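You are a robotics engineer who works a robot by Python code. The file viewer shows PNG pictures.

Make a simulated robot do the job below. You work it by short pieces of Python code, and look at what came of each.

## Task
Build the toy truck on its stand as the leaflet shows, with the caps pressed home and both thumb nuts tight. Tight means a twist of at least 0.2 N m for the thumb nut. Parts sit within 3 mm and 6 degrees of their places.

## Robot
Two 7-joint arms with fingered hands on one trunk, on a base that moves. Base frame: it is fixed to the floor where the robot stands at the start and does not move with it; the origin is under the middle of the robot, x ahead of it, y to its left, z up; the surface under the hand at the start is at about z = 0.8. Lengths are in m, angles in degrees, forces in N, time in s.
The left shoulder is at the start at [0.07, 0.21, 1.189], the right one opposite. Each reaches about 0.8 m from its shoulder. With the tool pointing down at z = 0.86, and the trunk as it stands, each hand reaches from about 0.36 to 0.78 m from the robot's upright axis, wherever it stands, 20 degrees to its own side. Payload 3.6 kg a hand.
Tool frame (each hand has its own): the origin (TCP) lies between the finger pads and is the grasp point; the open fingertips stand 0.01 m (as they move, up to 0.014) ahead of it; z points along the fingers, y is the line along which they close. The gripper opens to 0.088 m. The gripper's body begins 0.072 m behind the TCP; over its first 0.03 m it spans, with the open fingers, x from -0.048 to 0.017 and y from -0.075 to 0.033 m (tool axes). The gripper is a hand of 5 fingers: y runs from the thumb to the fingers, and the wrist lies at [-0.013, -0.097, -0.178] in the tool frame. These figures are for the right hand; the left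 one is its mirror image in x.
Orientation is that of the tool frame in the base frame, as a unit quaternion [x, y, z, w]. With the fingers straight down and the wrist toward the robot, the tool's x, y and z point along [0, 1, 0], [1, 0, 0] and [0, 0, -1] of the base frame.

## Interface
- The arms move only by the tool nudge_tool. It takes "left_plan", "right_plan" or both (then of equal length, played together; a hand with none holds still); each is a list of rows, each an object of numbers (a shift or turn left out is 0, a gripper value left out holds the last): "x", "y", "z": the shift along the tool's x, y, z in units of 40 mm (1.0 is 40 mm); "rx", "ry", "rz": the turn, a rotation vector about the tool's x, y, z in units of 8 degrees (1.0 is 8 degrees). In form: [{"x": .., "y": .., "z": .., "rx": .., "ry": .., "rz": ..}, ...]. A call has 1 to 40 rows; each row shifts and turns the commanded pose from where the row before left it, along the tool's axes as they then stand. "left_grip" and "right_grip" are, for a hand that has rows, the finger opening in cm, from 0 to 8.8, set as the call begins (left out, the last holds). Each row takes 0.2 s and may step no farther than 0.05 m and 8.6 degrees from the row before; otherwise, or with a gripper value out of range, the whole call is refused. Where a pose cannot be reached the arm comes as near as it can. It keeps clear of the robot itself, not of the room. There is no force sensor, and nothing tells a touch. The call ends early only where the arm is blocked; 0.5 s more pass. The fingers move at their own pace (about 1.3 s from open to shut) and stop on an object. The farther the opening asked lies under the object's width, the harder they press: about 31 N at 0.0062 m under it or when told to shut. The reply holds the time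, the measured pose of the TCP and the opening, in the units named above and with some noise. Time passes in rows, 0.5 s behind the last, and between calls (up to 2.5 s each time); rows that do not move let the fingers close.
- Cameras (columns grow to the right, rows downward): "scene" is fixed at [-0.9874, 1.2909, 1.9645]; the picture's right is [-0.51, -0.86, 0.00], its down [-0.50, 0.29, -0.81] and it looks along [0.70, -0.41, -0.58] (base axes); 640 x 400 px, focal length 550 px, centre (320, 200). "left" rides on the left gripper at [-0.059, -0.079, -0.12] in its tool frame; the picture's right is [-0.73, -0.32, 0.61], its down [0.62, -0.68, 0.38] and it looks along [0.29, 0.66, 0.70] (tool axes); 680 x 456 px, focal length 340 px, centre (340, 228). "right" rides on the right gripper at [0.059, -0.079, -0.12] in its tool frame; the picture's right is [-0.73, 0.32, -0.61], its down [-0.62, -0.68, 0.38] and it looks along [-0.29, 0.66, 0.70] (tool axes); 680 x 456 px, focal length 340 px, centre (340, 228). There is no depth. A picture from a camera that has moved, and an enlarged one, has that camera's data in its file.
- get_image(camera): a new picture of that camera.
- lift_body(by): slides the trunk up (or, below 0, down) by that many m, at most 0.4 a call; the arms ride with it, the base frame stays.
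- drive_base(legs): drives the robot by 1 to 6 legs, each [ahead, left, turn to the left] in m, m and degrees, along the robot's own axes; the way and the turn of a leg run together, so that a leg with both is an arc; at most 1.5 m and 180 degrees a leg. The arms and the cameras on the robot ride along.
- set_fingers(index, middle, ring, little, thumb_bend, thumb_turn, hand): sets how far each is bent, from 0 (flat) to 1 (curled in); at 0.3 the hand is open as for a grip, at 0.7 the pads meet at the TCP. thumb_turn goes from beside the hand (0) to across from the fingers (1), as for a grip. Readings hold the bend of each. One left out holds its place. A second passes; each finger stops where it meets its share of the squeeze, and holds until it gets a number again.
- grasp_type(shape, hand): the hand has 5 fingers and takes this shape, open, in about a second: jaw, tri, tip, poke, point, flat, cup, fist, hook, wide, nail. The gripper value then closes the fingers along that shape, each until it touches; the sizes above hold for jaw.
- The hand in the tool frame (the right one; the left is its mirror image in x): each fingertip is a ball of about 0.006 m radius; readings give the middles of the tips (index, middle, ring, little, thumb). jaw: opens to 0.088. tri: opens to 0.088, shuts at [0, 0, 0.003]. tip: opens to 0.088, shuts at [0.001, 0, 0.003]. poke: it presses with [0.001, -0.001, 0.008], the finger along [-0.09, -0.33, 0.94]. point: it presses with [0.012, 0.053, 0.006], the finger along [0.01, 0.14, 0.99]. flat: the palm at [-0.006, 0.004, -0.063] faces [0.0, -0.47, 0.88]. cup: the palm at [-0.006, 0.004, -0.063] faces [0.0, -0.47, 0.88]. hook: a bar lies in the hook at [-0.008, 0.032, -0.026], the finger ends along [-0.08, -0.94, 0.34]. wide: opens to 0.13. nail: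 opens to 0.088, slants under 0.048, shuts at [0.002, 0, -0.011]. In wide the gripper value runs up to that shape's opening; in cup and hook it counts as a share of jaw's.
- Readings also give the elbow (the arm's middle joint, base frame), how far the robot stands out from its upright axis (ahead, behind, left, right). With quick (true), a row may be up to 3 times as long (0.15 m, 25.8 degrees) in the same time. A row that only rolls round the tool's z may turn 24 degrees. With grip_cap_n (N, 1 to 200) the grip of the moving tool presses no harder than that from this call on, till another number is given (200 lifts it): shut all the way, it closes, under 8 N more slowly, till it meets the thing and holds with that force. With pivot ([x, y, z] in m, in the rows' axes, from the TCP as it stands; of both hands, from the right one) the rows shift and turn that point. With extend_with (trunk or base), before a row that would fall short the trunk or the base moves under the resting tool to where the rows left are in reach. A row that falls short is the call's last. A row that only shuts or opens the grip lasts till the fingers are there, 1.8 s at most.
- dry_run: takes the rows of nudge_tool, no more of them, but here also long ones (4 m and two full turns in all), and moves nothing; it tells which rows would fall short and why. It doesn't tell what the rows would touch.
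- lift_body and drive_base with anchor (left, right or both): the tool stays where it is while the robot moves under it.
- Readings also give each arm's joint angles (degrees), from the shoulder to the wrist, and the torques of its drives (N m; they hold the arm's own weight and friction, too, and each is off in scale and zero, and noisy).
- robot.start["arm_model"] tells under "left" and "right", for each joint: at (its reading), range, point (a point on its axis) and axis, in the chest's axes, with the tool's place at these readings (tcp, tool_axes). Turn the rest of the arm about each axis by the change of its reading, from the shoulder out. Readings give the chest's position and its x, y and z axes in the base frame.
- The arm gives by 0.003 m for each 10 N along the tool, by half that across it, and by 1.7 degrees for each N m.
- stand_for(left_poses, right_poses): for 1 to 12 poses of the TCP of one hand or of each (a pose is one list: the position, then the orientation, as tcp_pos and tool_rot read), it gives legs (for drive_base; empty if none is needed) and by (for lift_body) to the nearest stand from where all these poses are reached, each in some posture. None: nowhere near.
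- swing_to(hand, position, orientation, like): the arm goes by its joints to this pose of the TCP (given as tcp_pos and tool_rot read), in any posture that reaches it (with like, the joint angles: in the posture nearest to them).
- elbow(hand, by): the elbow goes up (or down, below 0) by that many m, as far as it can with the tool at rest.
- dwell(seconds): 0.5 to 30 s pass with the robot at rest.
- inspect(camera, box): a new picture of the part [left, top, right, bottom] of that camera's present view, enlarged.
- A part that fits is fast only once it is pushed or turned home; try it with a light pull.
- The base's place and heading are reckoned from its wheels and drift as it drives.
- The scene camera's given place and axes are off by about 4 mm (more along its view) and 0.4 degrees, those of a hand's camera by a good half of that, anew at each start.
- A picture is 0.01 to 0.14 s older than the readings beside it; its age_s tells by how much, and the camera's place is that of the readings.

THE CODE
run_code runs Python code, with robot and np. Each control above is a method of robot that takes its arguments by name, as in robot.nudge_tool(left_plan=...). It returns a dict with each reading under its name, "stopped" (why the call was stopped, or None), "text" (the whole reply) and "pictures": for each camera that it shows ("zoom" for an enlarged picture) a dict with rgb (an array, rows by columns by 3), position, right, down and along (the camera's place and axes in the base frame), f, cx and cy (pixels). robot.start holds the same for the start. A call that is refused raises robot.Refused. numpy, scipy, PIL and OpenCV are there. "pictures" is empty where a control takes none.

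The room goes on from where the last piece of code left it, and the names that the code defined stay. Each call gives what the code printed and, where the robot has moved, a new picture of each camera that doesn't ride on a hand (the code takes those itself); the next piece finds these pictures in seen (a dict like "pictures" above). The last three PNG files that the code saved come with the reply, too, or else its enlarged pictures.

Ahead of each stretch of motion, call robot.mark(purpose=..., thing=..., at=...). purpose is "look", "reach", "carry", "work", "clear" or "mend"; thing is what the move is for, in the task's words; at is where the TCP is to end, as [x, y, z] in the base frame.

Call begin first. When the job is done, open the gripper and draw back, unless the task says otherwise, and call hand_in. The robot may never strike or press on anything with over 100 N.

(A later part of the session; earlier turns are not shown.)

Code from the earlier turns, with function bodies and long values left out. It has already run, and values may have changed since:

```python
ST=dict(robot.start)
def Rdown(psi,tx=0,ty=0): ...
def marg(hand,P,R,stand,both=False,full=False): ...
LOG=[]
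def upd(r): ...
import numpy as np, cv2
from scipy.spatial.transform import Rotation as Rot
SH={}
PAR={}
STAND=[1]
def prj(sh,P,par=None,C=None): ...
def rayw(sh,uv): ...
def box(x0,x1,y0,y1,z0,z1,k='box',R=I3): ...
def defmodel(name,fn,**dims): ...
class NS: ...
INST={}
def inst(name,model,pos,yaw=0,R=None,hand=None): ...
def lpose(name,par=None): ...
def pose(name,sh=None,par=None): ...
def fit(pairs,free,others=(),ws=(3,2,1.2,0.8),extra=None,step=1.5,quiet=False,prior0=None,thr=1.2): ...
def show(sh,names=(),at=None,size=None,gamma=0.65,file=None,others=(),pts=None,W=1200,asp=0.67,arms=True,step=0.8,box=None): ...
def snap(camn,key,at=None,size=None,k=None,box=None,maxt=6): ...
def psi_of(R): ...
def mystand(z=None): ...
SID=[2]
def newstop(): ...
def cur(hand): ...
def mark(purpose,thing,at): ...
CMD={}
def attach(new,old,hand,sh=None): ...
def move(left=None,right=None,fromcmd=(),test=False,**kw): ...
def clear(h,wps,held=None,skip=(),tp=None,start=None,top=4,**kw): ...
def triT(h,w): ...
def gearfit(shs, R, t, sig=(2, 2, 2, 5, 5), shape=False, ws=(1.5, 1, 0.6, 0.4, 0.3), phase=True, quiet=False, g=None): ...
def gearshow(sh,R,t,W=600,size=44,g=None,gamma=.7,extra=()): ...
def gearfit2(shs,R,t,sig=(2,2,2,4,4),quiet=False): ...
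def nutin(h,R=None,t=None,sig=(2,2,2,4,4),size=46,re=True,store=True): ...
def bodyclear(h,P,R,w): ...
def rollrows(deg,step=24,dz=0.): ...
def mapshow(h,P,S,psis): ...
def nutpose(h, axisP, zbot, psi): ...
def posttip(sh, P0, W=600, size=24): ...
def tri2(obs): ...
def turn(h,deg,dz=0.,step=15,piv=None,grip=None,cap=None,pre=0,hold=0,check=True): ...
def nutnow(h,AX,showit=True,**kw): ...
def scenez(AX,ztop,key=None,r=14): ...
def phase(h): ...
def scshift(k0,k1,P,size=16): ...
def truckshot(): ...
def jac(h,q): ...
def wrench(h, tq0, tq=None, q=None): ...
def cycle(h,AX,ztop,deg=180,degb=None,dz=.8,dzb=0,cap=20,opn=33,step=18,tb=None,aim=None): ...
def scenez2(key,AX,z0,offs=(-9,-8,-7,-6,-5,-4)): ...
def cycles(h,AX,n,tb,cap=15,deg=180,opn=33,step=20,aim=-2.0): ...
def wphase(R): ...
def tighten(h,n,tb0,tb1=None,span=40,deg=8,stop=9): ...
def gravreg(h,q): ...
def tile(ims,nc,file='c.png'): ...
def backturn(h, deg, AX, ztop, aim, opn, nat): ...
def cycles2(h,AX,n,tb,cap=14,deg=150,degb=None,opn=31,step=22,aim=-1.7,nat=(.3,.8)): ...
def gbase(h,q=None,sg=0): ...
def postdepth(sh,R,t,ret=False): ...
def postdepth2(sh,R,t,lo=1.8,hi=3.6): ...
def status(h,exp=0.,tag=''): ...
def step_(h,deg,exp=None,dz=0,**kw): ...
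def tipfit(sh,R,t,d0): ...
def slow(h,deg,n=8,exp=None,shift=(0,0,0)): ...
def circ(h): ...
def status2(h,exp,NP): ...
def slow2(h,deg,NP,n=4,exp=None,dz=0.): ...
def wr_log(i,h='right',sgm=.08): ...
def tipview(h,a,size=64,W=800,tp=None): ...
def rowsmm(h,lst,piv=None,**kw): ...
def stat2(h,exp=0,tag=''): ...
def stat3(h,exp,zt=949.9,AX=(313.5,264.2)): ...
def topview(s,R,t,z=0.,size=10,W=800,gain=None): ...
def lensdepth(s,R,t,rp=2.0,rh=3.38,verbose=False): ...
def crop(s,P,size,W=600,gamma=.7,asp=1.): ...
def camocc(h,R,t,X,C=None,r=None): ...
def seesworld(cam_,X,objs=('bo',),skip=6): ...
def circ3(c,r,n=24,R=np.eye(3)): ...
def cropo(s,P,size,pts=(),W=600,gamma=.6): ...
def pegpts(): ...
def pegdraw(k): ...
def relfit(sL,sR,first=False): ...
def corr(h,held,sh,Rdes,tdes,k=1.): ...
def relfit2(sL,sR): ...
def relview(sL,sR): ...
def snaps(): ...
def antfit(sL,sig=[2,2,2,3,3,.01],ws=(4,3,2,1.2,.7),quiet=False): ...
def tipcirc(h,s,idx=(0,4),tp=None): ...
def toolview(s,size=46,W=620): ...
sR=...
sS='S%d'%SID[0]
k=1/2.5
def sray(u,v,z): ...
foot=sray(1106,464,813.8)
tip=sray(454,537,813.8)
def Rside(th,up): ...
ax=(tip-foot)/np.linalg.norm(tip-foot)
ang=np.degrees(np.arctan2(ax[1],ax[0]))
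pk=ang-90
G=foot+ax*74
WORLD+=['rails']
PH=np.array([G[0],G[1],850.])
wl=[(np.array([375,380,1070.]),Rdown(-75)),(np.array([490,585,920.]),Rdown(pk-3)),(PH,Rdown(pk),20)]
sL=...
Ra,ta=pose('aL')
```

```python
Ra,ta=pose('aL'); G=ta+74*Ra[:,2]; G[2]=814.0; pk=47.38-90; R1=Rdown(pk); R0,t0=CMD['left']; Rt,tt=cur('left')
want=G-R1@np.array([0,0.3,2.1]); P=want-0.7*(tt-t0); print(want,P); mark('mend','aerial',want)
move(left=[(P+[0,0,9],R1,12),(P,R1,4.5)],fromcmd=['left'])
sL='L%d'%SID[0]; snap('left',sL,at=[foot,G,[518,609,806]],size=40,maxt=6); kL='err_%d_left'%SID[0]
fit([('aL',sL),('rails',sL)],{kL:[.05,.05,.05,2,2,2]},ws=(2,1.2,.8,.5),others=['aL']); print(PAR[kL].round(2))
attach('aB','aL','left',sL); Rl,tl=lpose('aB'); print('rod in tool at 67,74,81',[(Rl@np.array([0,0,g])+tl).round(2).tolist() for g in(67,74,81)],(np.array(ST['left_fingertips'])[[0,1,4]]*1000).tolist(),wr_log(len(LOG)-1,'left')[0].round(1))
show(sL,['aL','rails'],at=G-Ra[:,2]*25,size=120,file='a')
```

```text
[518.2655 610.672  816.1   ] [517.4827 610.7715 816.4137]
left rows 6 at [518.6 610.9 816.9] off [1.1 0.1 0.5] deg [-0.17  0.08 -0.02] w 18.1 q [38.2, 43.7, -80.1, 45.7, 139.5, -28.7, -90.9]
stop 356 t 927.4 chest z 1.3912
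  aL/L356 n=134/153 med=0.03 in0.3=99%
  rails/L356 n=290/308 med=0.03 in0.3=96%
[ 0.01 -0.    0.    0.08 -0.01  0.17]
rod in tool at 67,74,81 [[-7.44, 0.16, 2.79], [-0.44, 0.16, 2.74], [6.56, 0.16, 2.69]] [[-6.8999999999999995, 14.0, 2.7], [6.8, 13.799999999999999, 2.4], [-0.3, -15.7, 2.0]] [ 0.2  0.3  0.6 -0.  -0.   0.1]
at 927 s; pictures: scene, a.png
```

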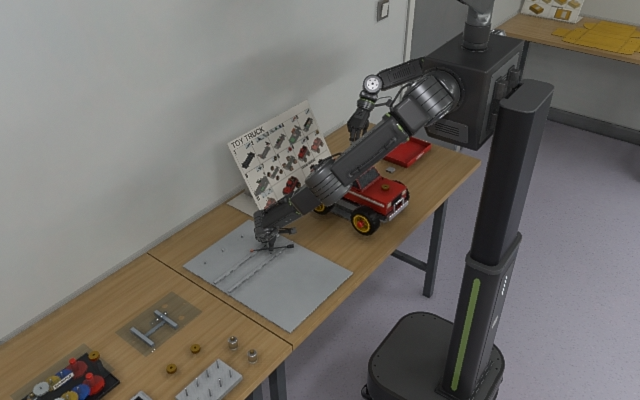

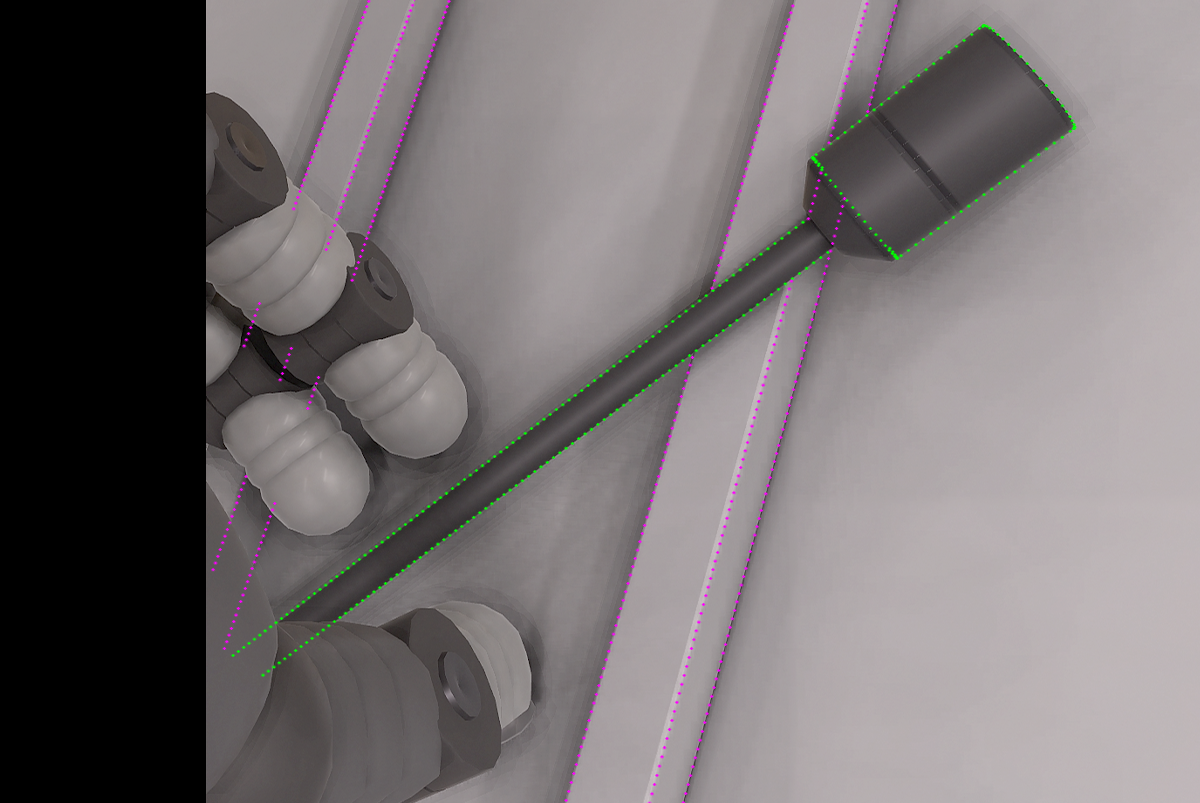

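```python
rowsmm('left',[(0,0,1.3,0)]); print(cur('left')[1],wr_log(len(LOG)-1,'left')[0].round(1))
move(left=[],lg=0,cap=6,n=0)
def rodfit(sL,sig=[2,2,2,2,2,2],ws=(2,1.2,.8,.5)):
    fit([('aB',sL)],{'pose_aB':sig},ws=ws,step=.6); Rl,tl=lpose('aB')
    print('rod in tool at 0,67,74,81',[(Rl@np.array([0,0,g])+tl).round(2).tolist() for g in(0,67,74,81)],'tips',(np.array(ST['left_fingertips'])[[0,1,4]]*1000).round(1).tolist(),'w',ST['left_grip_width'],ST['left_bend'])
sL='L%d'%SID[0]; snap('left',sL,at=[foot,G,[518,609,806]],size=40,maxt=6); kL='err_%d_left'%SID[0]
PAR['pose_aB'][2]-=1.0
rodfit(sL,ws=(3,2,1.2,.8,.5)); fit([('rails',sL)],{kL:[.05,.05,.05,1,1,1]},ws=(2,1.2,.8,.5),others=['aB']); print(PAR[kL].round(2),pose('aB',sL)[1],wr_log(len(LOG)-1,'left')[0].round(1))
show(sL,['aB','rails'],at=G-Ra[:,2]*25,size=120,file='a')
```

```text
[518.4029 609.4915 815.718 ] [-0.4 -0.3  0.1  0.   0.  -0.1]
left rows 1 at [518.7 609.3 816.2] off [ 0.3 -0.2  0.5] deg [-0.13  0.04 -0.02] w 0.0 q [38.2, 43.4, -80.1, 45.5, 139.4, -28.6, -90.8]
stop 358 t 929.0 chest z 1.3912
  aB/L358 n=282/324 med=0.02 in0.3=98%
rod in tool at 0,67,74,81 [[-73.55, -1.85, 3.03], [-6.55, -1.35, 3.13], [0.45, -1.3, 3.14], [7.45, -1.25, 3.15]] tips [[-7.5, 4.1, 4.2], [6.3, 5.6, 3.2], [0.5, -8.7, 2.1]] w 0.0 [0.68, 0.7, 0.95, 0.96, 0.69, 1.0]
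  rails/L358 n=282/305 med=0.02 in0.3=97%
[ 0.01  0.01 -0.02  0.37  0.27  0.22] [467.879  556.7284 813.5651] [ 0.3 -0.4  3.1 -0.  -0.   0. ]
at 929 s; pictures: scene, a.png
```

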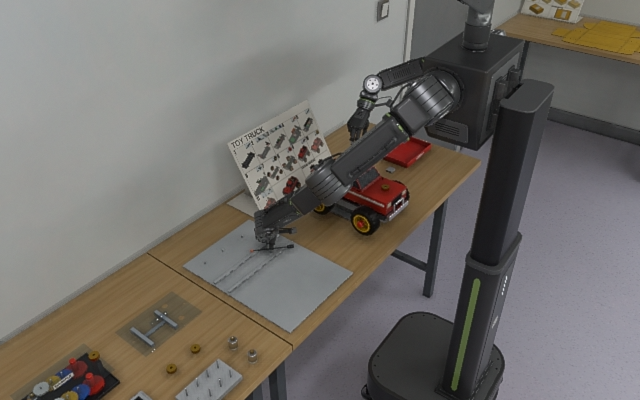

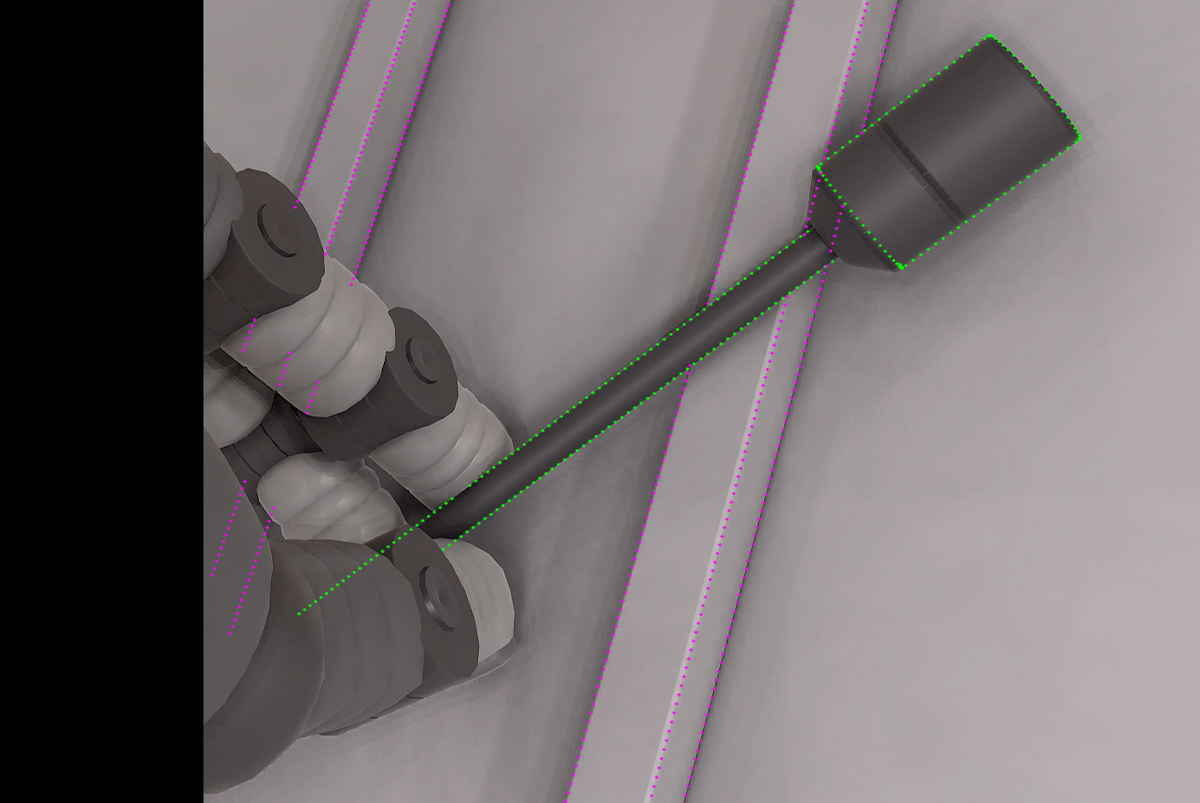

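```python
R0,t0=CMD['left']; mark('carry','aerial',[353.8,215,1025])
move(left=[(t0+[0,0,16],R0,6)],n=4,fromcmd=['left'])
sL='L%d'%SID[0]; snap('left',sL,at=[foot+[0,0,15],G+[0,0,15]],size=40,maxt=6)
rodfit(sL,sig=[2,2,2,4,4,4],ws=(4,3,2,1.2,.8,.5))
sS='S%d'%SID[0]; snap('scene',sS,at=[foot+[0,0,15],tip+[0,0,15]],size=30,k=6,maxt=1)
show(sL,['aB'],at=G-Ra[:,2]*25+[0,0,15],size=120,file='a'); show(sS,['aB'],at=G+[0,0,15],size=170,file='b')
```

```text
left rows 4 at [519.1 611.8 831.3] off [1.6 1.  0.2] deg [-0.08 -0.01 -0.  ] w 0.7 q [39.8, 46.9, -82.0, 51.2, 137.3, -27.1, -86.6]
stop 359 t 930.5 chest z 1.3912
  aB/L359 n=86/275 med=0.14 in0.3=74%
rod in tool at 0,67,74,81 [[-73.78, -2.44, 3.46], [-6.78, -2.09, 3.18], [0.22, -2.06, 3.15], [7.22, -2.02, 3.12]] tips [[-7.1, 1.9, 3.4], [8.3, 3.7, 2.1], [-0.4, -2.8, 1.8]] w 0.0007 [0.71, 0.71, 1.0, 1.0, 0.72, 1.0]
at 930 s; pictures: scene, a.png, b.png
```

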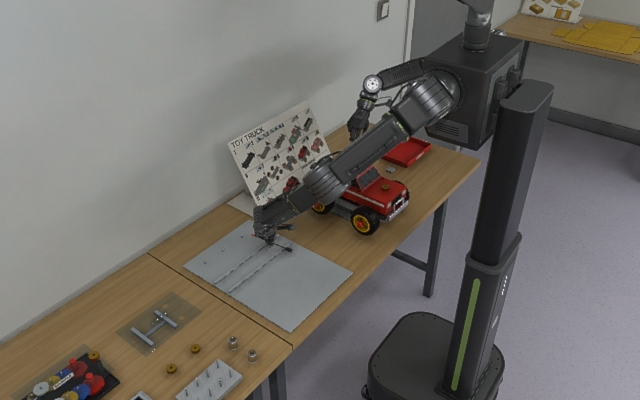

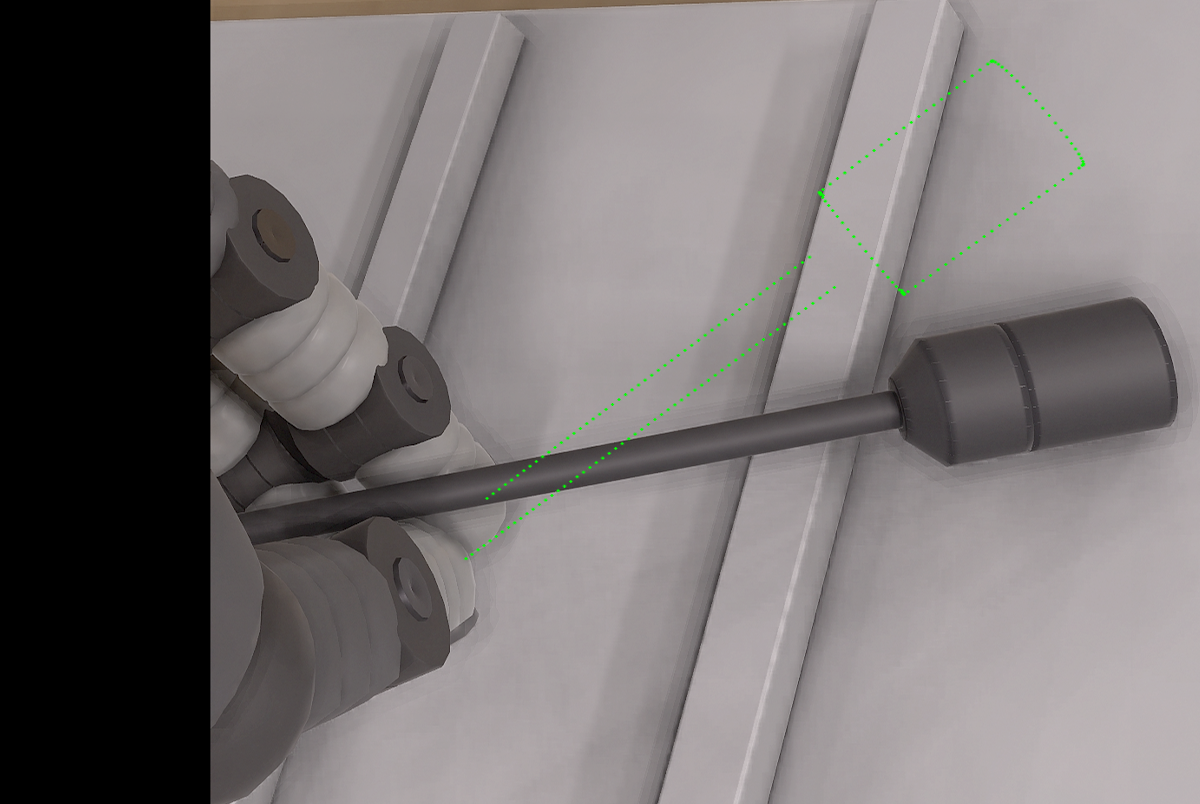

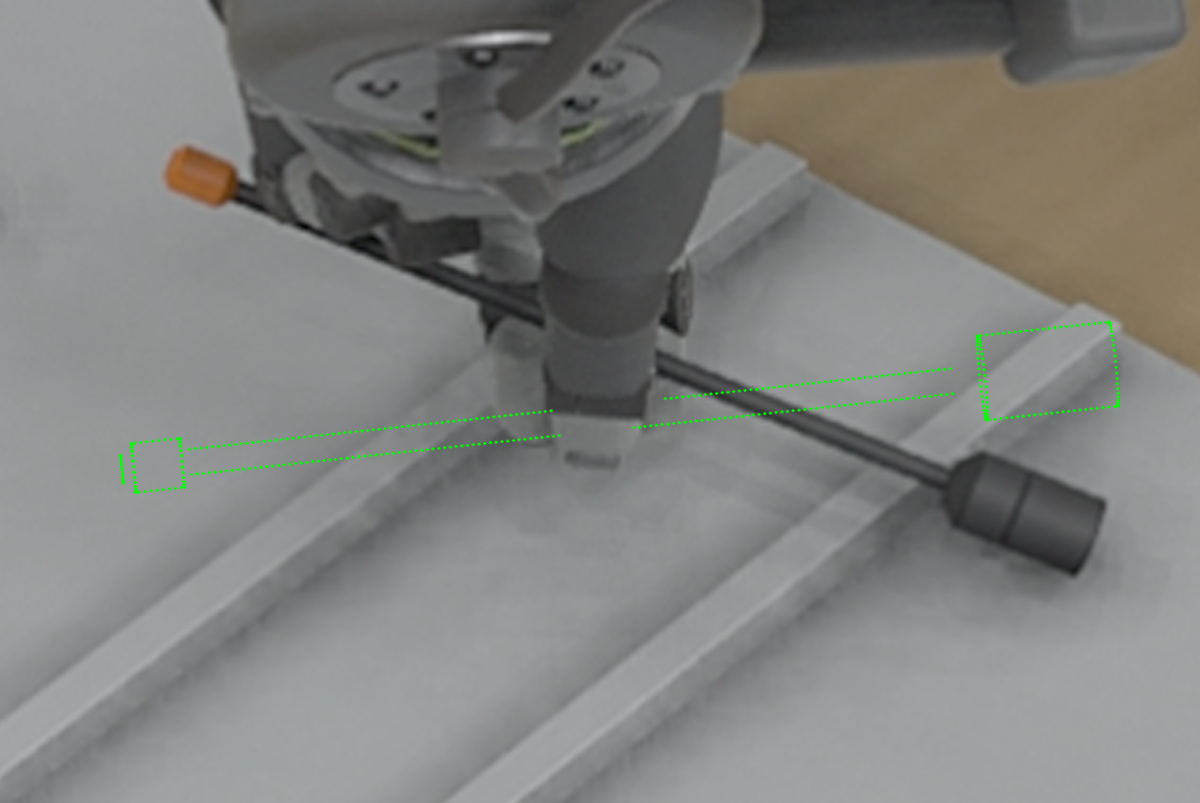

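```python
def pickpix(s,at,size,W,asp,xy):
    at=np.array(at,float); c=prj(s,at[None])[0]; hw=size/2*SH[s]['f']/np.linalg.norm(rayw(s,c)[0]-at); k=W/(2*hw); return c+(np.array(xy,float)-[W/2,W*asp/2])/k
def tripix(obs):
    A=np.zeros((3,3)); b=np.zeros(3)
    for s,uv in obs: t0,d=rayw(s,uv); M=np.eye(3)-np.outer(d,d); A+=M; b+=M@t0
    return np.linalg.solve(A,b)
atL=G-Ra[:,2]*25+[0,0,15]; atS=G+[0,0,15]
f_=tripix([(sL,pickpix(sL,atL,120,1200,.67,(1150,360))),(sS,pickpix(sS,atS,170,1200,.67,(1088,537)))]); n_=tripix([(sL,pickpix(sL,atL,120,1200,.67,(896,408))),(sS,pickpix(sS,atS,170,1200,.67,(948,476)))])
t0,d=rayw(sS,pickpix(sS,atS,170,1200,.67,(168,163))); b=d@(t0-f_); c=(t0-f_)@(t0-f_)-139.7**2; print(f_,n_,b*b-c); 
cands=[t0+d*(-b+sg*np.sqrt(max(0,b*b-c))) for sg in(-1,1)]; print(cands)
def Raxis(a): a=a/np.linalg.norm(a); y=np.cross([0,0,1.],a); y/=np.linalg.norm(y); return np.c_[np.cross(y,a),y,a]
az=np.array([0.677*np.cos(.4),0.736*np.cos(.4),np.sin(.4)]); inst('aL','ant2',f_,R=Raxis(az))
kL='err_%d_left'%SID[0]; fit([('rails',sL)],{kL:[.05,.05,.05,1,1,1]},ws=(2,1.2,.8,.5),others=['aL'])
fit([('aL',sL)],{'pose_aL':[3,3,3,6,6,6]},ws=(6,4,3,2,1.2,.8,.5),step=.6); Ra,ta=pose('aL'); print(ta,Ra[:,2],'tilt',np.degrees(np.arcsin(Ra[2,2])),'az',np.degrees(np.arctan2(Ra[1,2],Ra[0,2])))
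Rt,tt=cur('left'); print([(g,(Rt.T@(ta+g*Ra[:,2]-tt)).round(1).tolist()) for g in (0,60,70,80,90,140)])
show(sL,['aL','rails'],at=atL,size=120,file='a'); show(sS,['aL'],at=atS,size=170,file='b')
```

```text
[459.0647 575.4142 811.2239] [476.0565 585.7676 820.7525] 94.06212868401781
[array([567.2878, 642.4411, 868.7675]), array([578.3764, 632.1613, 856.6176])]
  rails/L359 n=297/315 med=0.01 in0.3=95%
  aL/L359 n=159/318 med=0.15 in0.3=81%
[460.5821 575.7498 815.8032] [0.6114 0.6652 0.4286] tilt 25.37818502845841 az 47.41109638689445
[(0, [-67.1, -18.6, 16.1]), (60, [-13.0, -18.6, -9.6]), (70, [-3.9, -18.6, -13.9]), (80, [5.1, -18.6, -18.2]), (90, [14.1, -18.6, -22.5]), (140, [59.3, -18.6, -44.0])]
at 930 s; pictures: a.png, b.png
```

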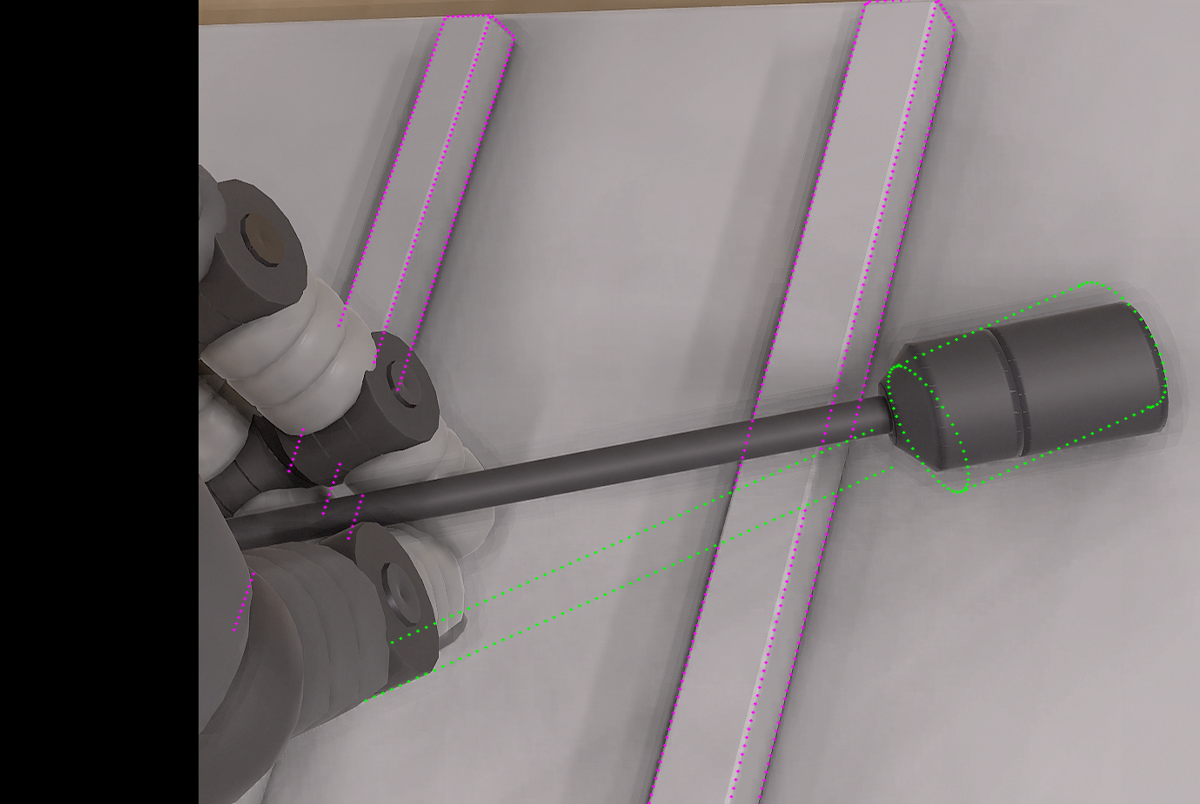

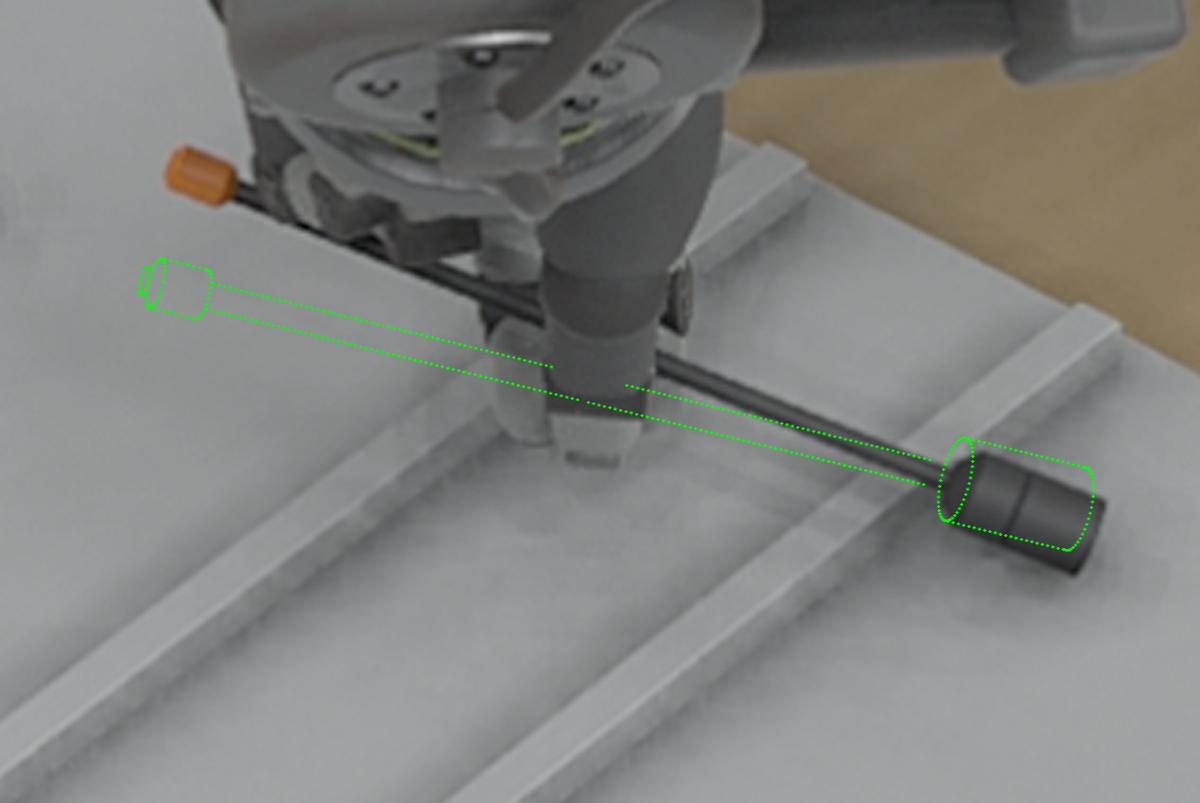

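```python
print([k for k in INST])
snap('left','L359x',maxt=6); snap('right','R359x',maxt=6); snap('scene','S359x',at=[[500,600,830]],size=400)
tile([cv2.resize(SH['L359x']['img'],(1360,912)),],1,'a.png')
tile([cv2.resize(SH['R359x']['img'],(1360,912)),],1,'b.png')
tile([crop('S359x',(500,600,830),400,W=1200)],1,'c.png')
print(ST['left_fingertips'],ST['left_bend'],ST['left_grip_width'])
```

```text
['ch', 'rb', 'fb', 'bat', 'mot', 'servo', 'clamp', 'deck', 'capA', 'nut1', 'rb2', 'capB', 'rb3', 'rbh', 'rb4', 'fb2', 'fbh', 'fbA', 'rb5', 'w1', 'w2', 'w3', 'w4', 'leaf', 'table', 'roll', 'ant', 'capC', 'capD', 'nut2', 'rbA', 'bat2', 'bath', 'batA', 'moth', 'motA', 'svh', 'svA', 'cl', 'clh', 'clA', 'dk', 'dkh', 'dkA', 'pc', 'pch', 'pcA', 'pq1', 'pq2', 'dq', 'pq3', 'f1', 'f2', 'b4', 'f4', 'f3', 'hL', 'hLo', 'hR', 'hRo', 'hLb', 'hRb', 'wRL', 'wRLf', 'wRR', 'wRRf', 'wFL', 'wFLf', 'wFR', 'wFRf', 'bo', 'tray', 'cL', 'cR', 'qA', 'qC', 'kRL', 'kRR', 'kFL', 'kFR', 'bd', 'bdA', 'bd2', 'bd3', 'bd4', 'bd5', 'bd6', 'bdr', 'bd7', 'bd8', 'fbq', 'chq', 'bq', 'nF', 'bq2', 'r2', 'rA', 'pg', 'pa', 'bdR', 'rT', 'a2', 'aA', 'aL', 'rails', 'aB']
[[-0.0071, 0.0019, 0.0034], [0.0083, 0.0037, 0.0021], [0.0217, -0.0044, -0.0534], [0.0301, -0.0051, -0.0588], [-0.0004, -0.0028, 0.0018]] [0.71, 0.71, 1.0, 1.0, 0.72, 1.0] 0.0007
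at 930 s; pictures: a.png, b.png, c.png
```

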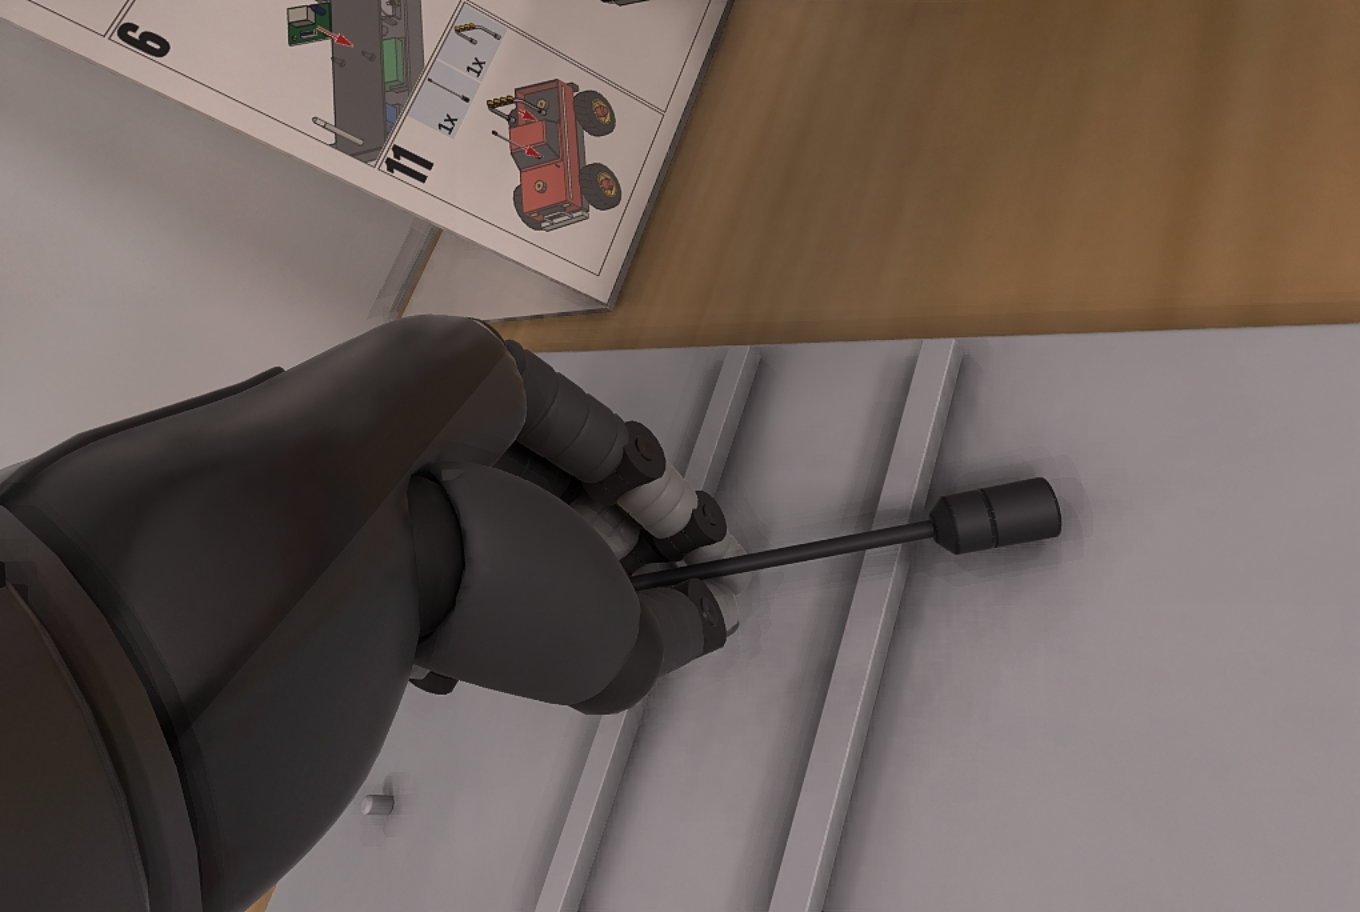

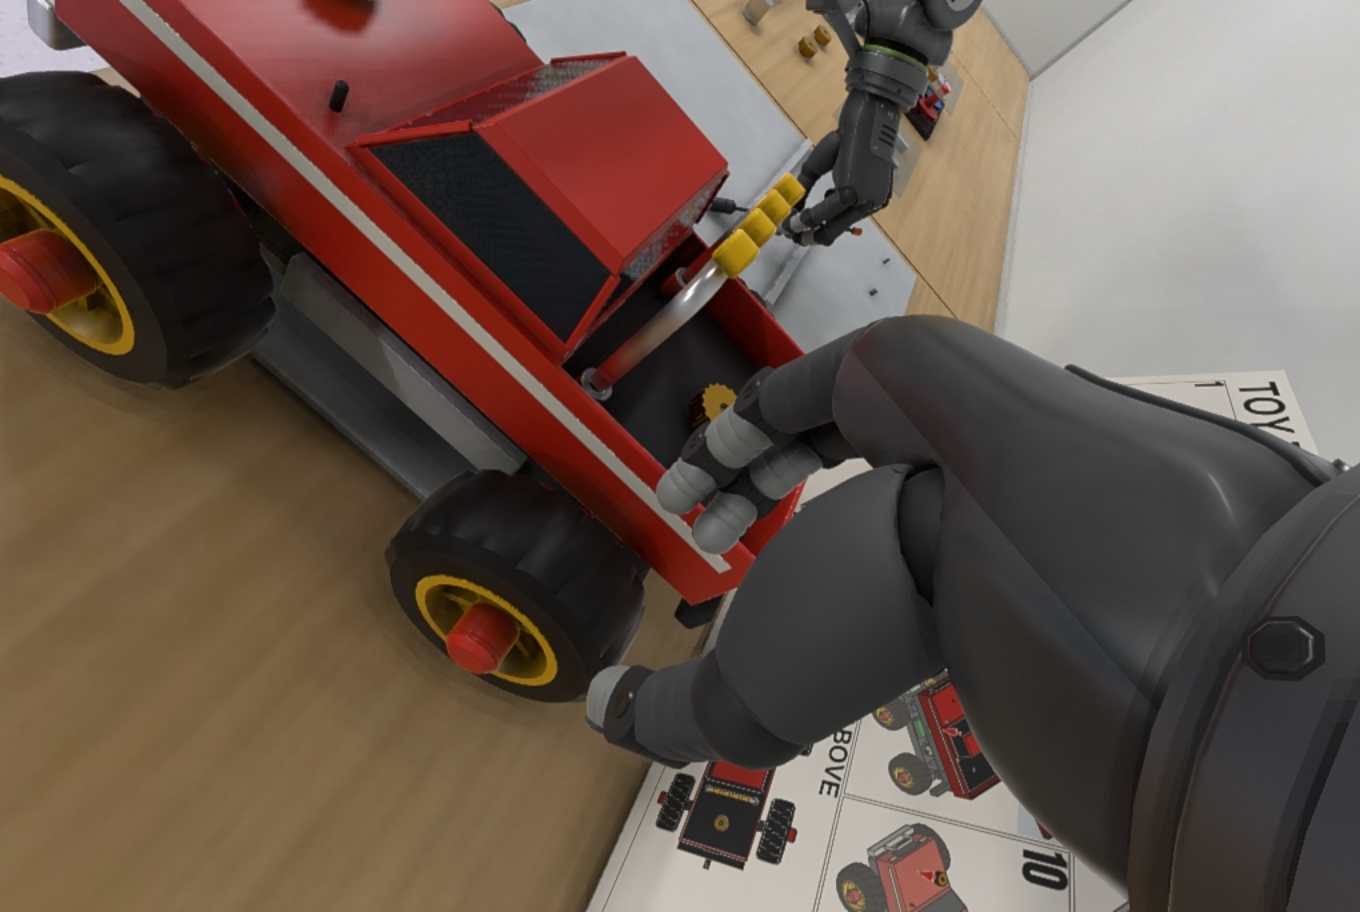

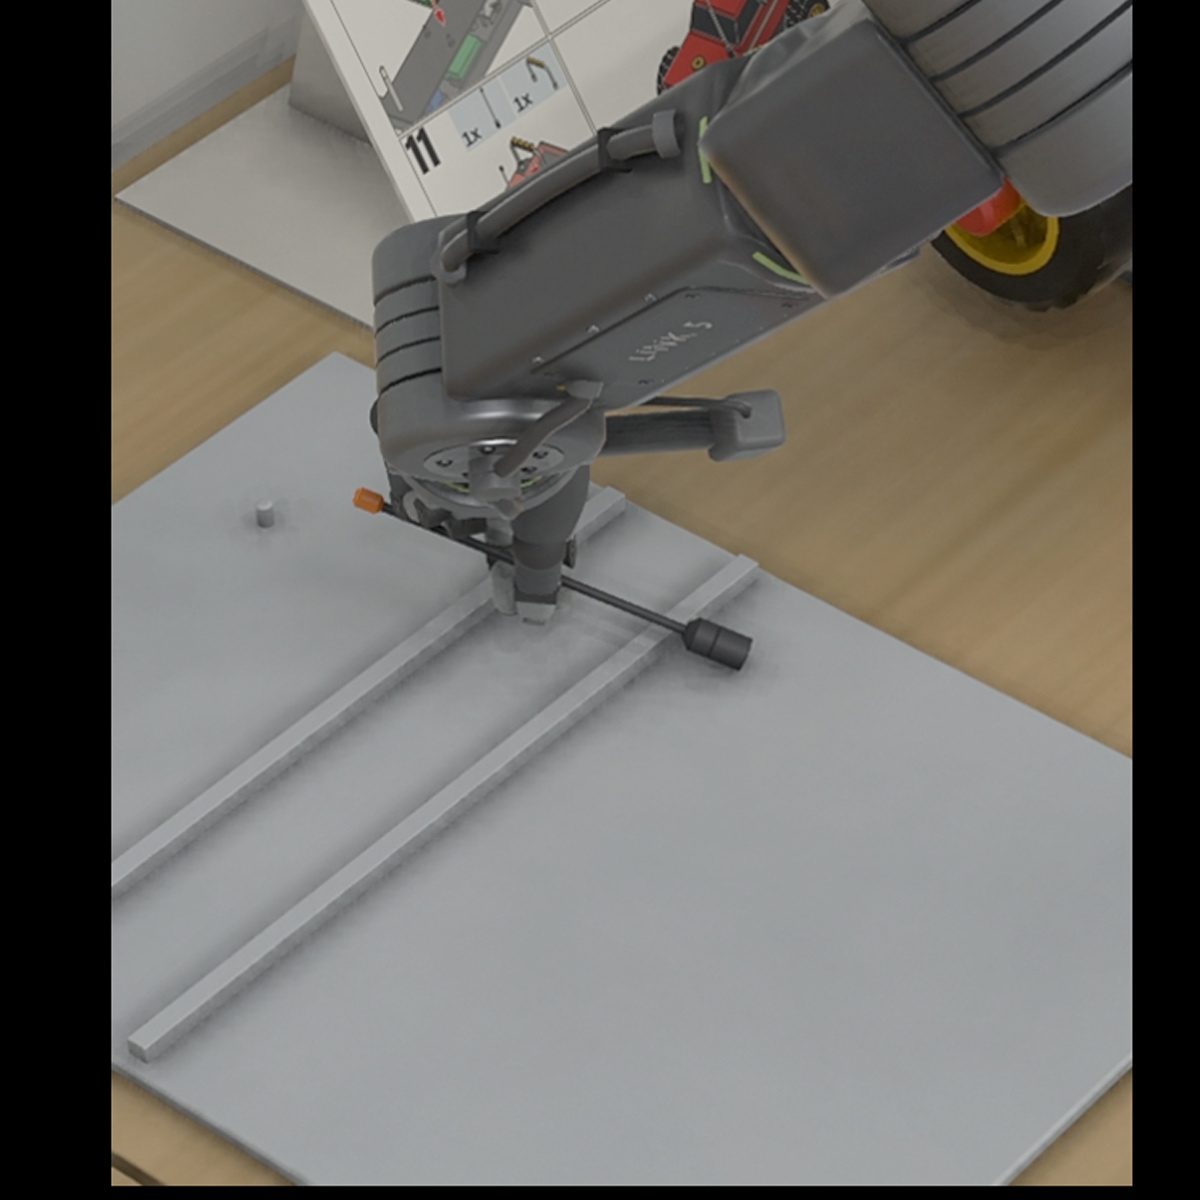

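```python
print(foot,tip,sL,sS,sR,mystand(),STAND)
Rl_,tl_=cur('left'); print(tl_,psi_of(Rl_))
inst('aL','ant2',foot,R=Raxis(tip-foot))
fit([('aL','L359x'),('aL','S359x')],{'pose_aL':[2,2,1,2,2,2]},ws=(2,1.2,.8),step=.7)
Ra,ta=lpose('aL'); a=Ra[:,2]; print(ta,a,np.degrees(np.arcsin(a[2])),np.degrees(np.arctan2(a[1],a[0])))
for g in (0,55,62,70,78,135): print(g,(Rl_.T@(ta+a*g-tl_)).round(1))
show('L359x',['aL'],at=[ta+a*35],size=110,file='a.png'); show('S359x',['aL'],at=[ta+a*70],size=160,file='b.png')
for psi in (30,45,60,75,90,105):
    print(psi,[round(float(marg('right',np.array(p)/1000,Rdown(psi),mystand())),0) for p in ((494,597,935),(499,575,935),(495,555,935),(460,575,940),(460,575,1000),(354,215,1070),(354,215,1110))])
def Rpit(az,p): return Rside(az,1)@Rot.from_euler('y',-p,degrees=True).as_matrix()
print(Rpit(0,17).round(2))
for az in (45,30,15,0,-15,-30):
    P=np.array([459+30*np.cos(np.radians(az)),575+30*np.sin(np.radians(az)),874]); m=marg('left',P/1000,Rpit(az,17),mystand(),full=True); print(az,m[0],None if m[1] is None else np.round(m[1]))
```

```text
[467.2038 555.5834 813.8   ] [562.1021 658.485  813.8   ] L359 S359 R353 (np.float64(0.04613653766569311), np.float64(0.24629549304082302), np.float64(1.3912), 2.6000000000000014) [5]
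[519.7063 612.6043 831.8938] -42.611830863685796
  aL/L359x n=175/337 med=0.29 in0.3=52%
  aL/S359x n=297/536 med=0.56 in0.3=28%
[467.7632 555.5686 813.8728] [0.6652 0.7466 0.0109] 0.626492145537529 48.29626311640909
0 [-77.1   0.4  18.1]
55 [-22.1  -0.5  17.4]
62 [-15.1  -0.6  17.4]
70 [-7.1 -0.7 17.3]
78 [ 0.9 -0.9 17.2]
135 [57.8 -1.8 16.5]
Traceback (most recent call last):
  File "code523", line 7, in <module>
    show('L359x',['aL'],at=[ta+a*35],size=110,file='a.png'); show('S359x',['aL'],at=[ta+a*70],size=160,file='b.png')
    ~~~~^^^^^^^^^^^^^^^^^^^^^^^^^^^^^^^^^^^^^^^^^^^^^^^^^^^
IndexError: index 1 is out of bounds for axis 0 with size 1
at 930 s; pictures: none, as the robot has not moved
```

```python
foot=np.array([459.1,575.4,811.2]); tip=np.array([567,642,869.])
inst('aL','ant2',foot,R=Raxis(tip-foot))
fit([('aL','L359x'),('aL','S359x')],{'pose_aL':[2,2,1,2,2,2]},ws=(2,1.2,.8),step=.7)
Ra,ta=lpose('aL'); a=Ra[:,2]; print(ta,a,np.degrees(np.arcsin(a[2])),np.degrees(np.arctan2(a[1],a[0])))
for g in (0,55,62,70,78,85,135): print(g,(Rl_.T@(ta+a*g-tl_)).round(1))
show('L359x',['aL'],at=ta+a*35,size=110,file='a.png'); show('S359x',['aL'],at=ta+a*70,size=160,file='b.png')
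for psi in (30,45,60,75,90,105):
    print(psi,[round(float(marg('right',np.array(p)/1000,Rdown(psi),mystand())),0) for p in ((494,597,935),(499,575,935),(495,555,935),(460,575,940),(460,575,1000),(354,215,1070),(354,215,1110))])
def Rpit(az,p): return Rside(az,1)@Rot.from_euler('y',-p,degrees=True).as_matrix()
print(Rpit(0,17).round(2))
for az in (45,30,15,0,-15,-30):
    P=np.array([459+30*np.cos(np.radians(az)),575+30*np.sin(np.radians(az)),874]); m=marg('left',P/1000,Rpit(az,17),mystand(),full=True); print(az,m[0],None if m[1] is None else np.round(m[1]))
```

```text
aL/L359x n=281/347 med=0.05 in0.3=88%
  aL/S359x n=409/450 med=0.11 in0.3=77%
[458.4247 575.4803 810.8686] [0.7908 0.4638 0.3995] 23.549055867435815 30.390014361110183
0 [-68.8 -20.   21.1]
55 [-20.6  -5.2  -0.9]
62 [-14.5  -3.3  -3.7]
70 [-7.5 -1.2 -6.9]
78 [ -0.4   0.9 -10.1]
85 [  5.7   2.8 -12.9]
135 [ 49.5  16.2 -32.9]
30 [-44.0, -29.0, -12.0, -9.0, -10.0, -0.0, -5.0]
45 [-38.0, -24.0, -8.0, -3.0, -6.0, 1.0, -4.0]
60 [-40.0, -27.0, -11.0, -4.0, -4.0, 3.0, -1.0]
75 [-49.0, -36.0, -20.0, -12.0, -5.0, 7.0, 3.0]
90 [-63.0, -51.0, -35.0, -26.0, -2.0, 11.0, 7.0]
105 [-82.0, -71.0, -55.0, -45.0, -22.0, 16.0, 13.0]
[[ 0.29  0.    0.96]
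 [ 0.   -1.    0.  ]
 [ 0.96  0.   -0.29]]
45 51.283952287485135 [ -12.   28.  -23.   79. -105.  -27.   58.]
30 48.34096807194476 [  -3.   44.  -45.   76. -112.  -33.   78.]
15 40.62592450907937 [  12.   51.  -69.   70. -123.  -40.   97.]
0 29.1894829055544 [  26.   51.  -89.   61. -135.  -50.  113.]
-15 17.40688975397994 [  7.  36. -26.  47. 145. -64. 152.]
-30 -1.505545490274244 [ 28.  35. -62.  22. 163. -83. 141.]
at 930 s; pictures: a.png.png, b.png.png
```

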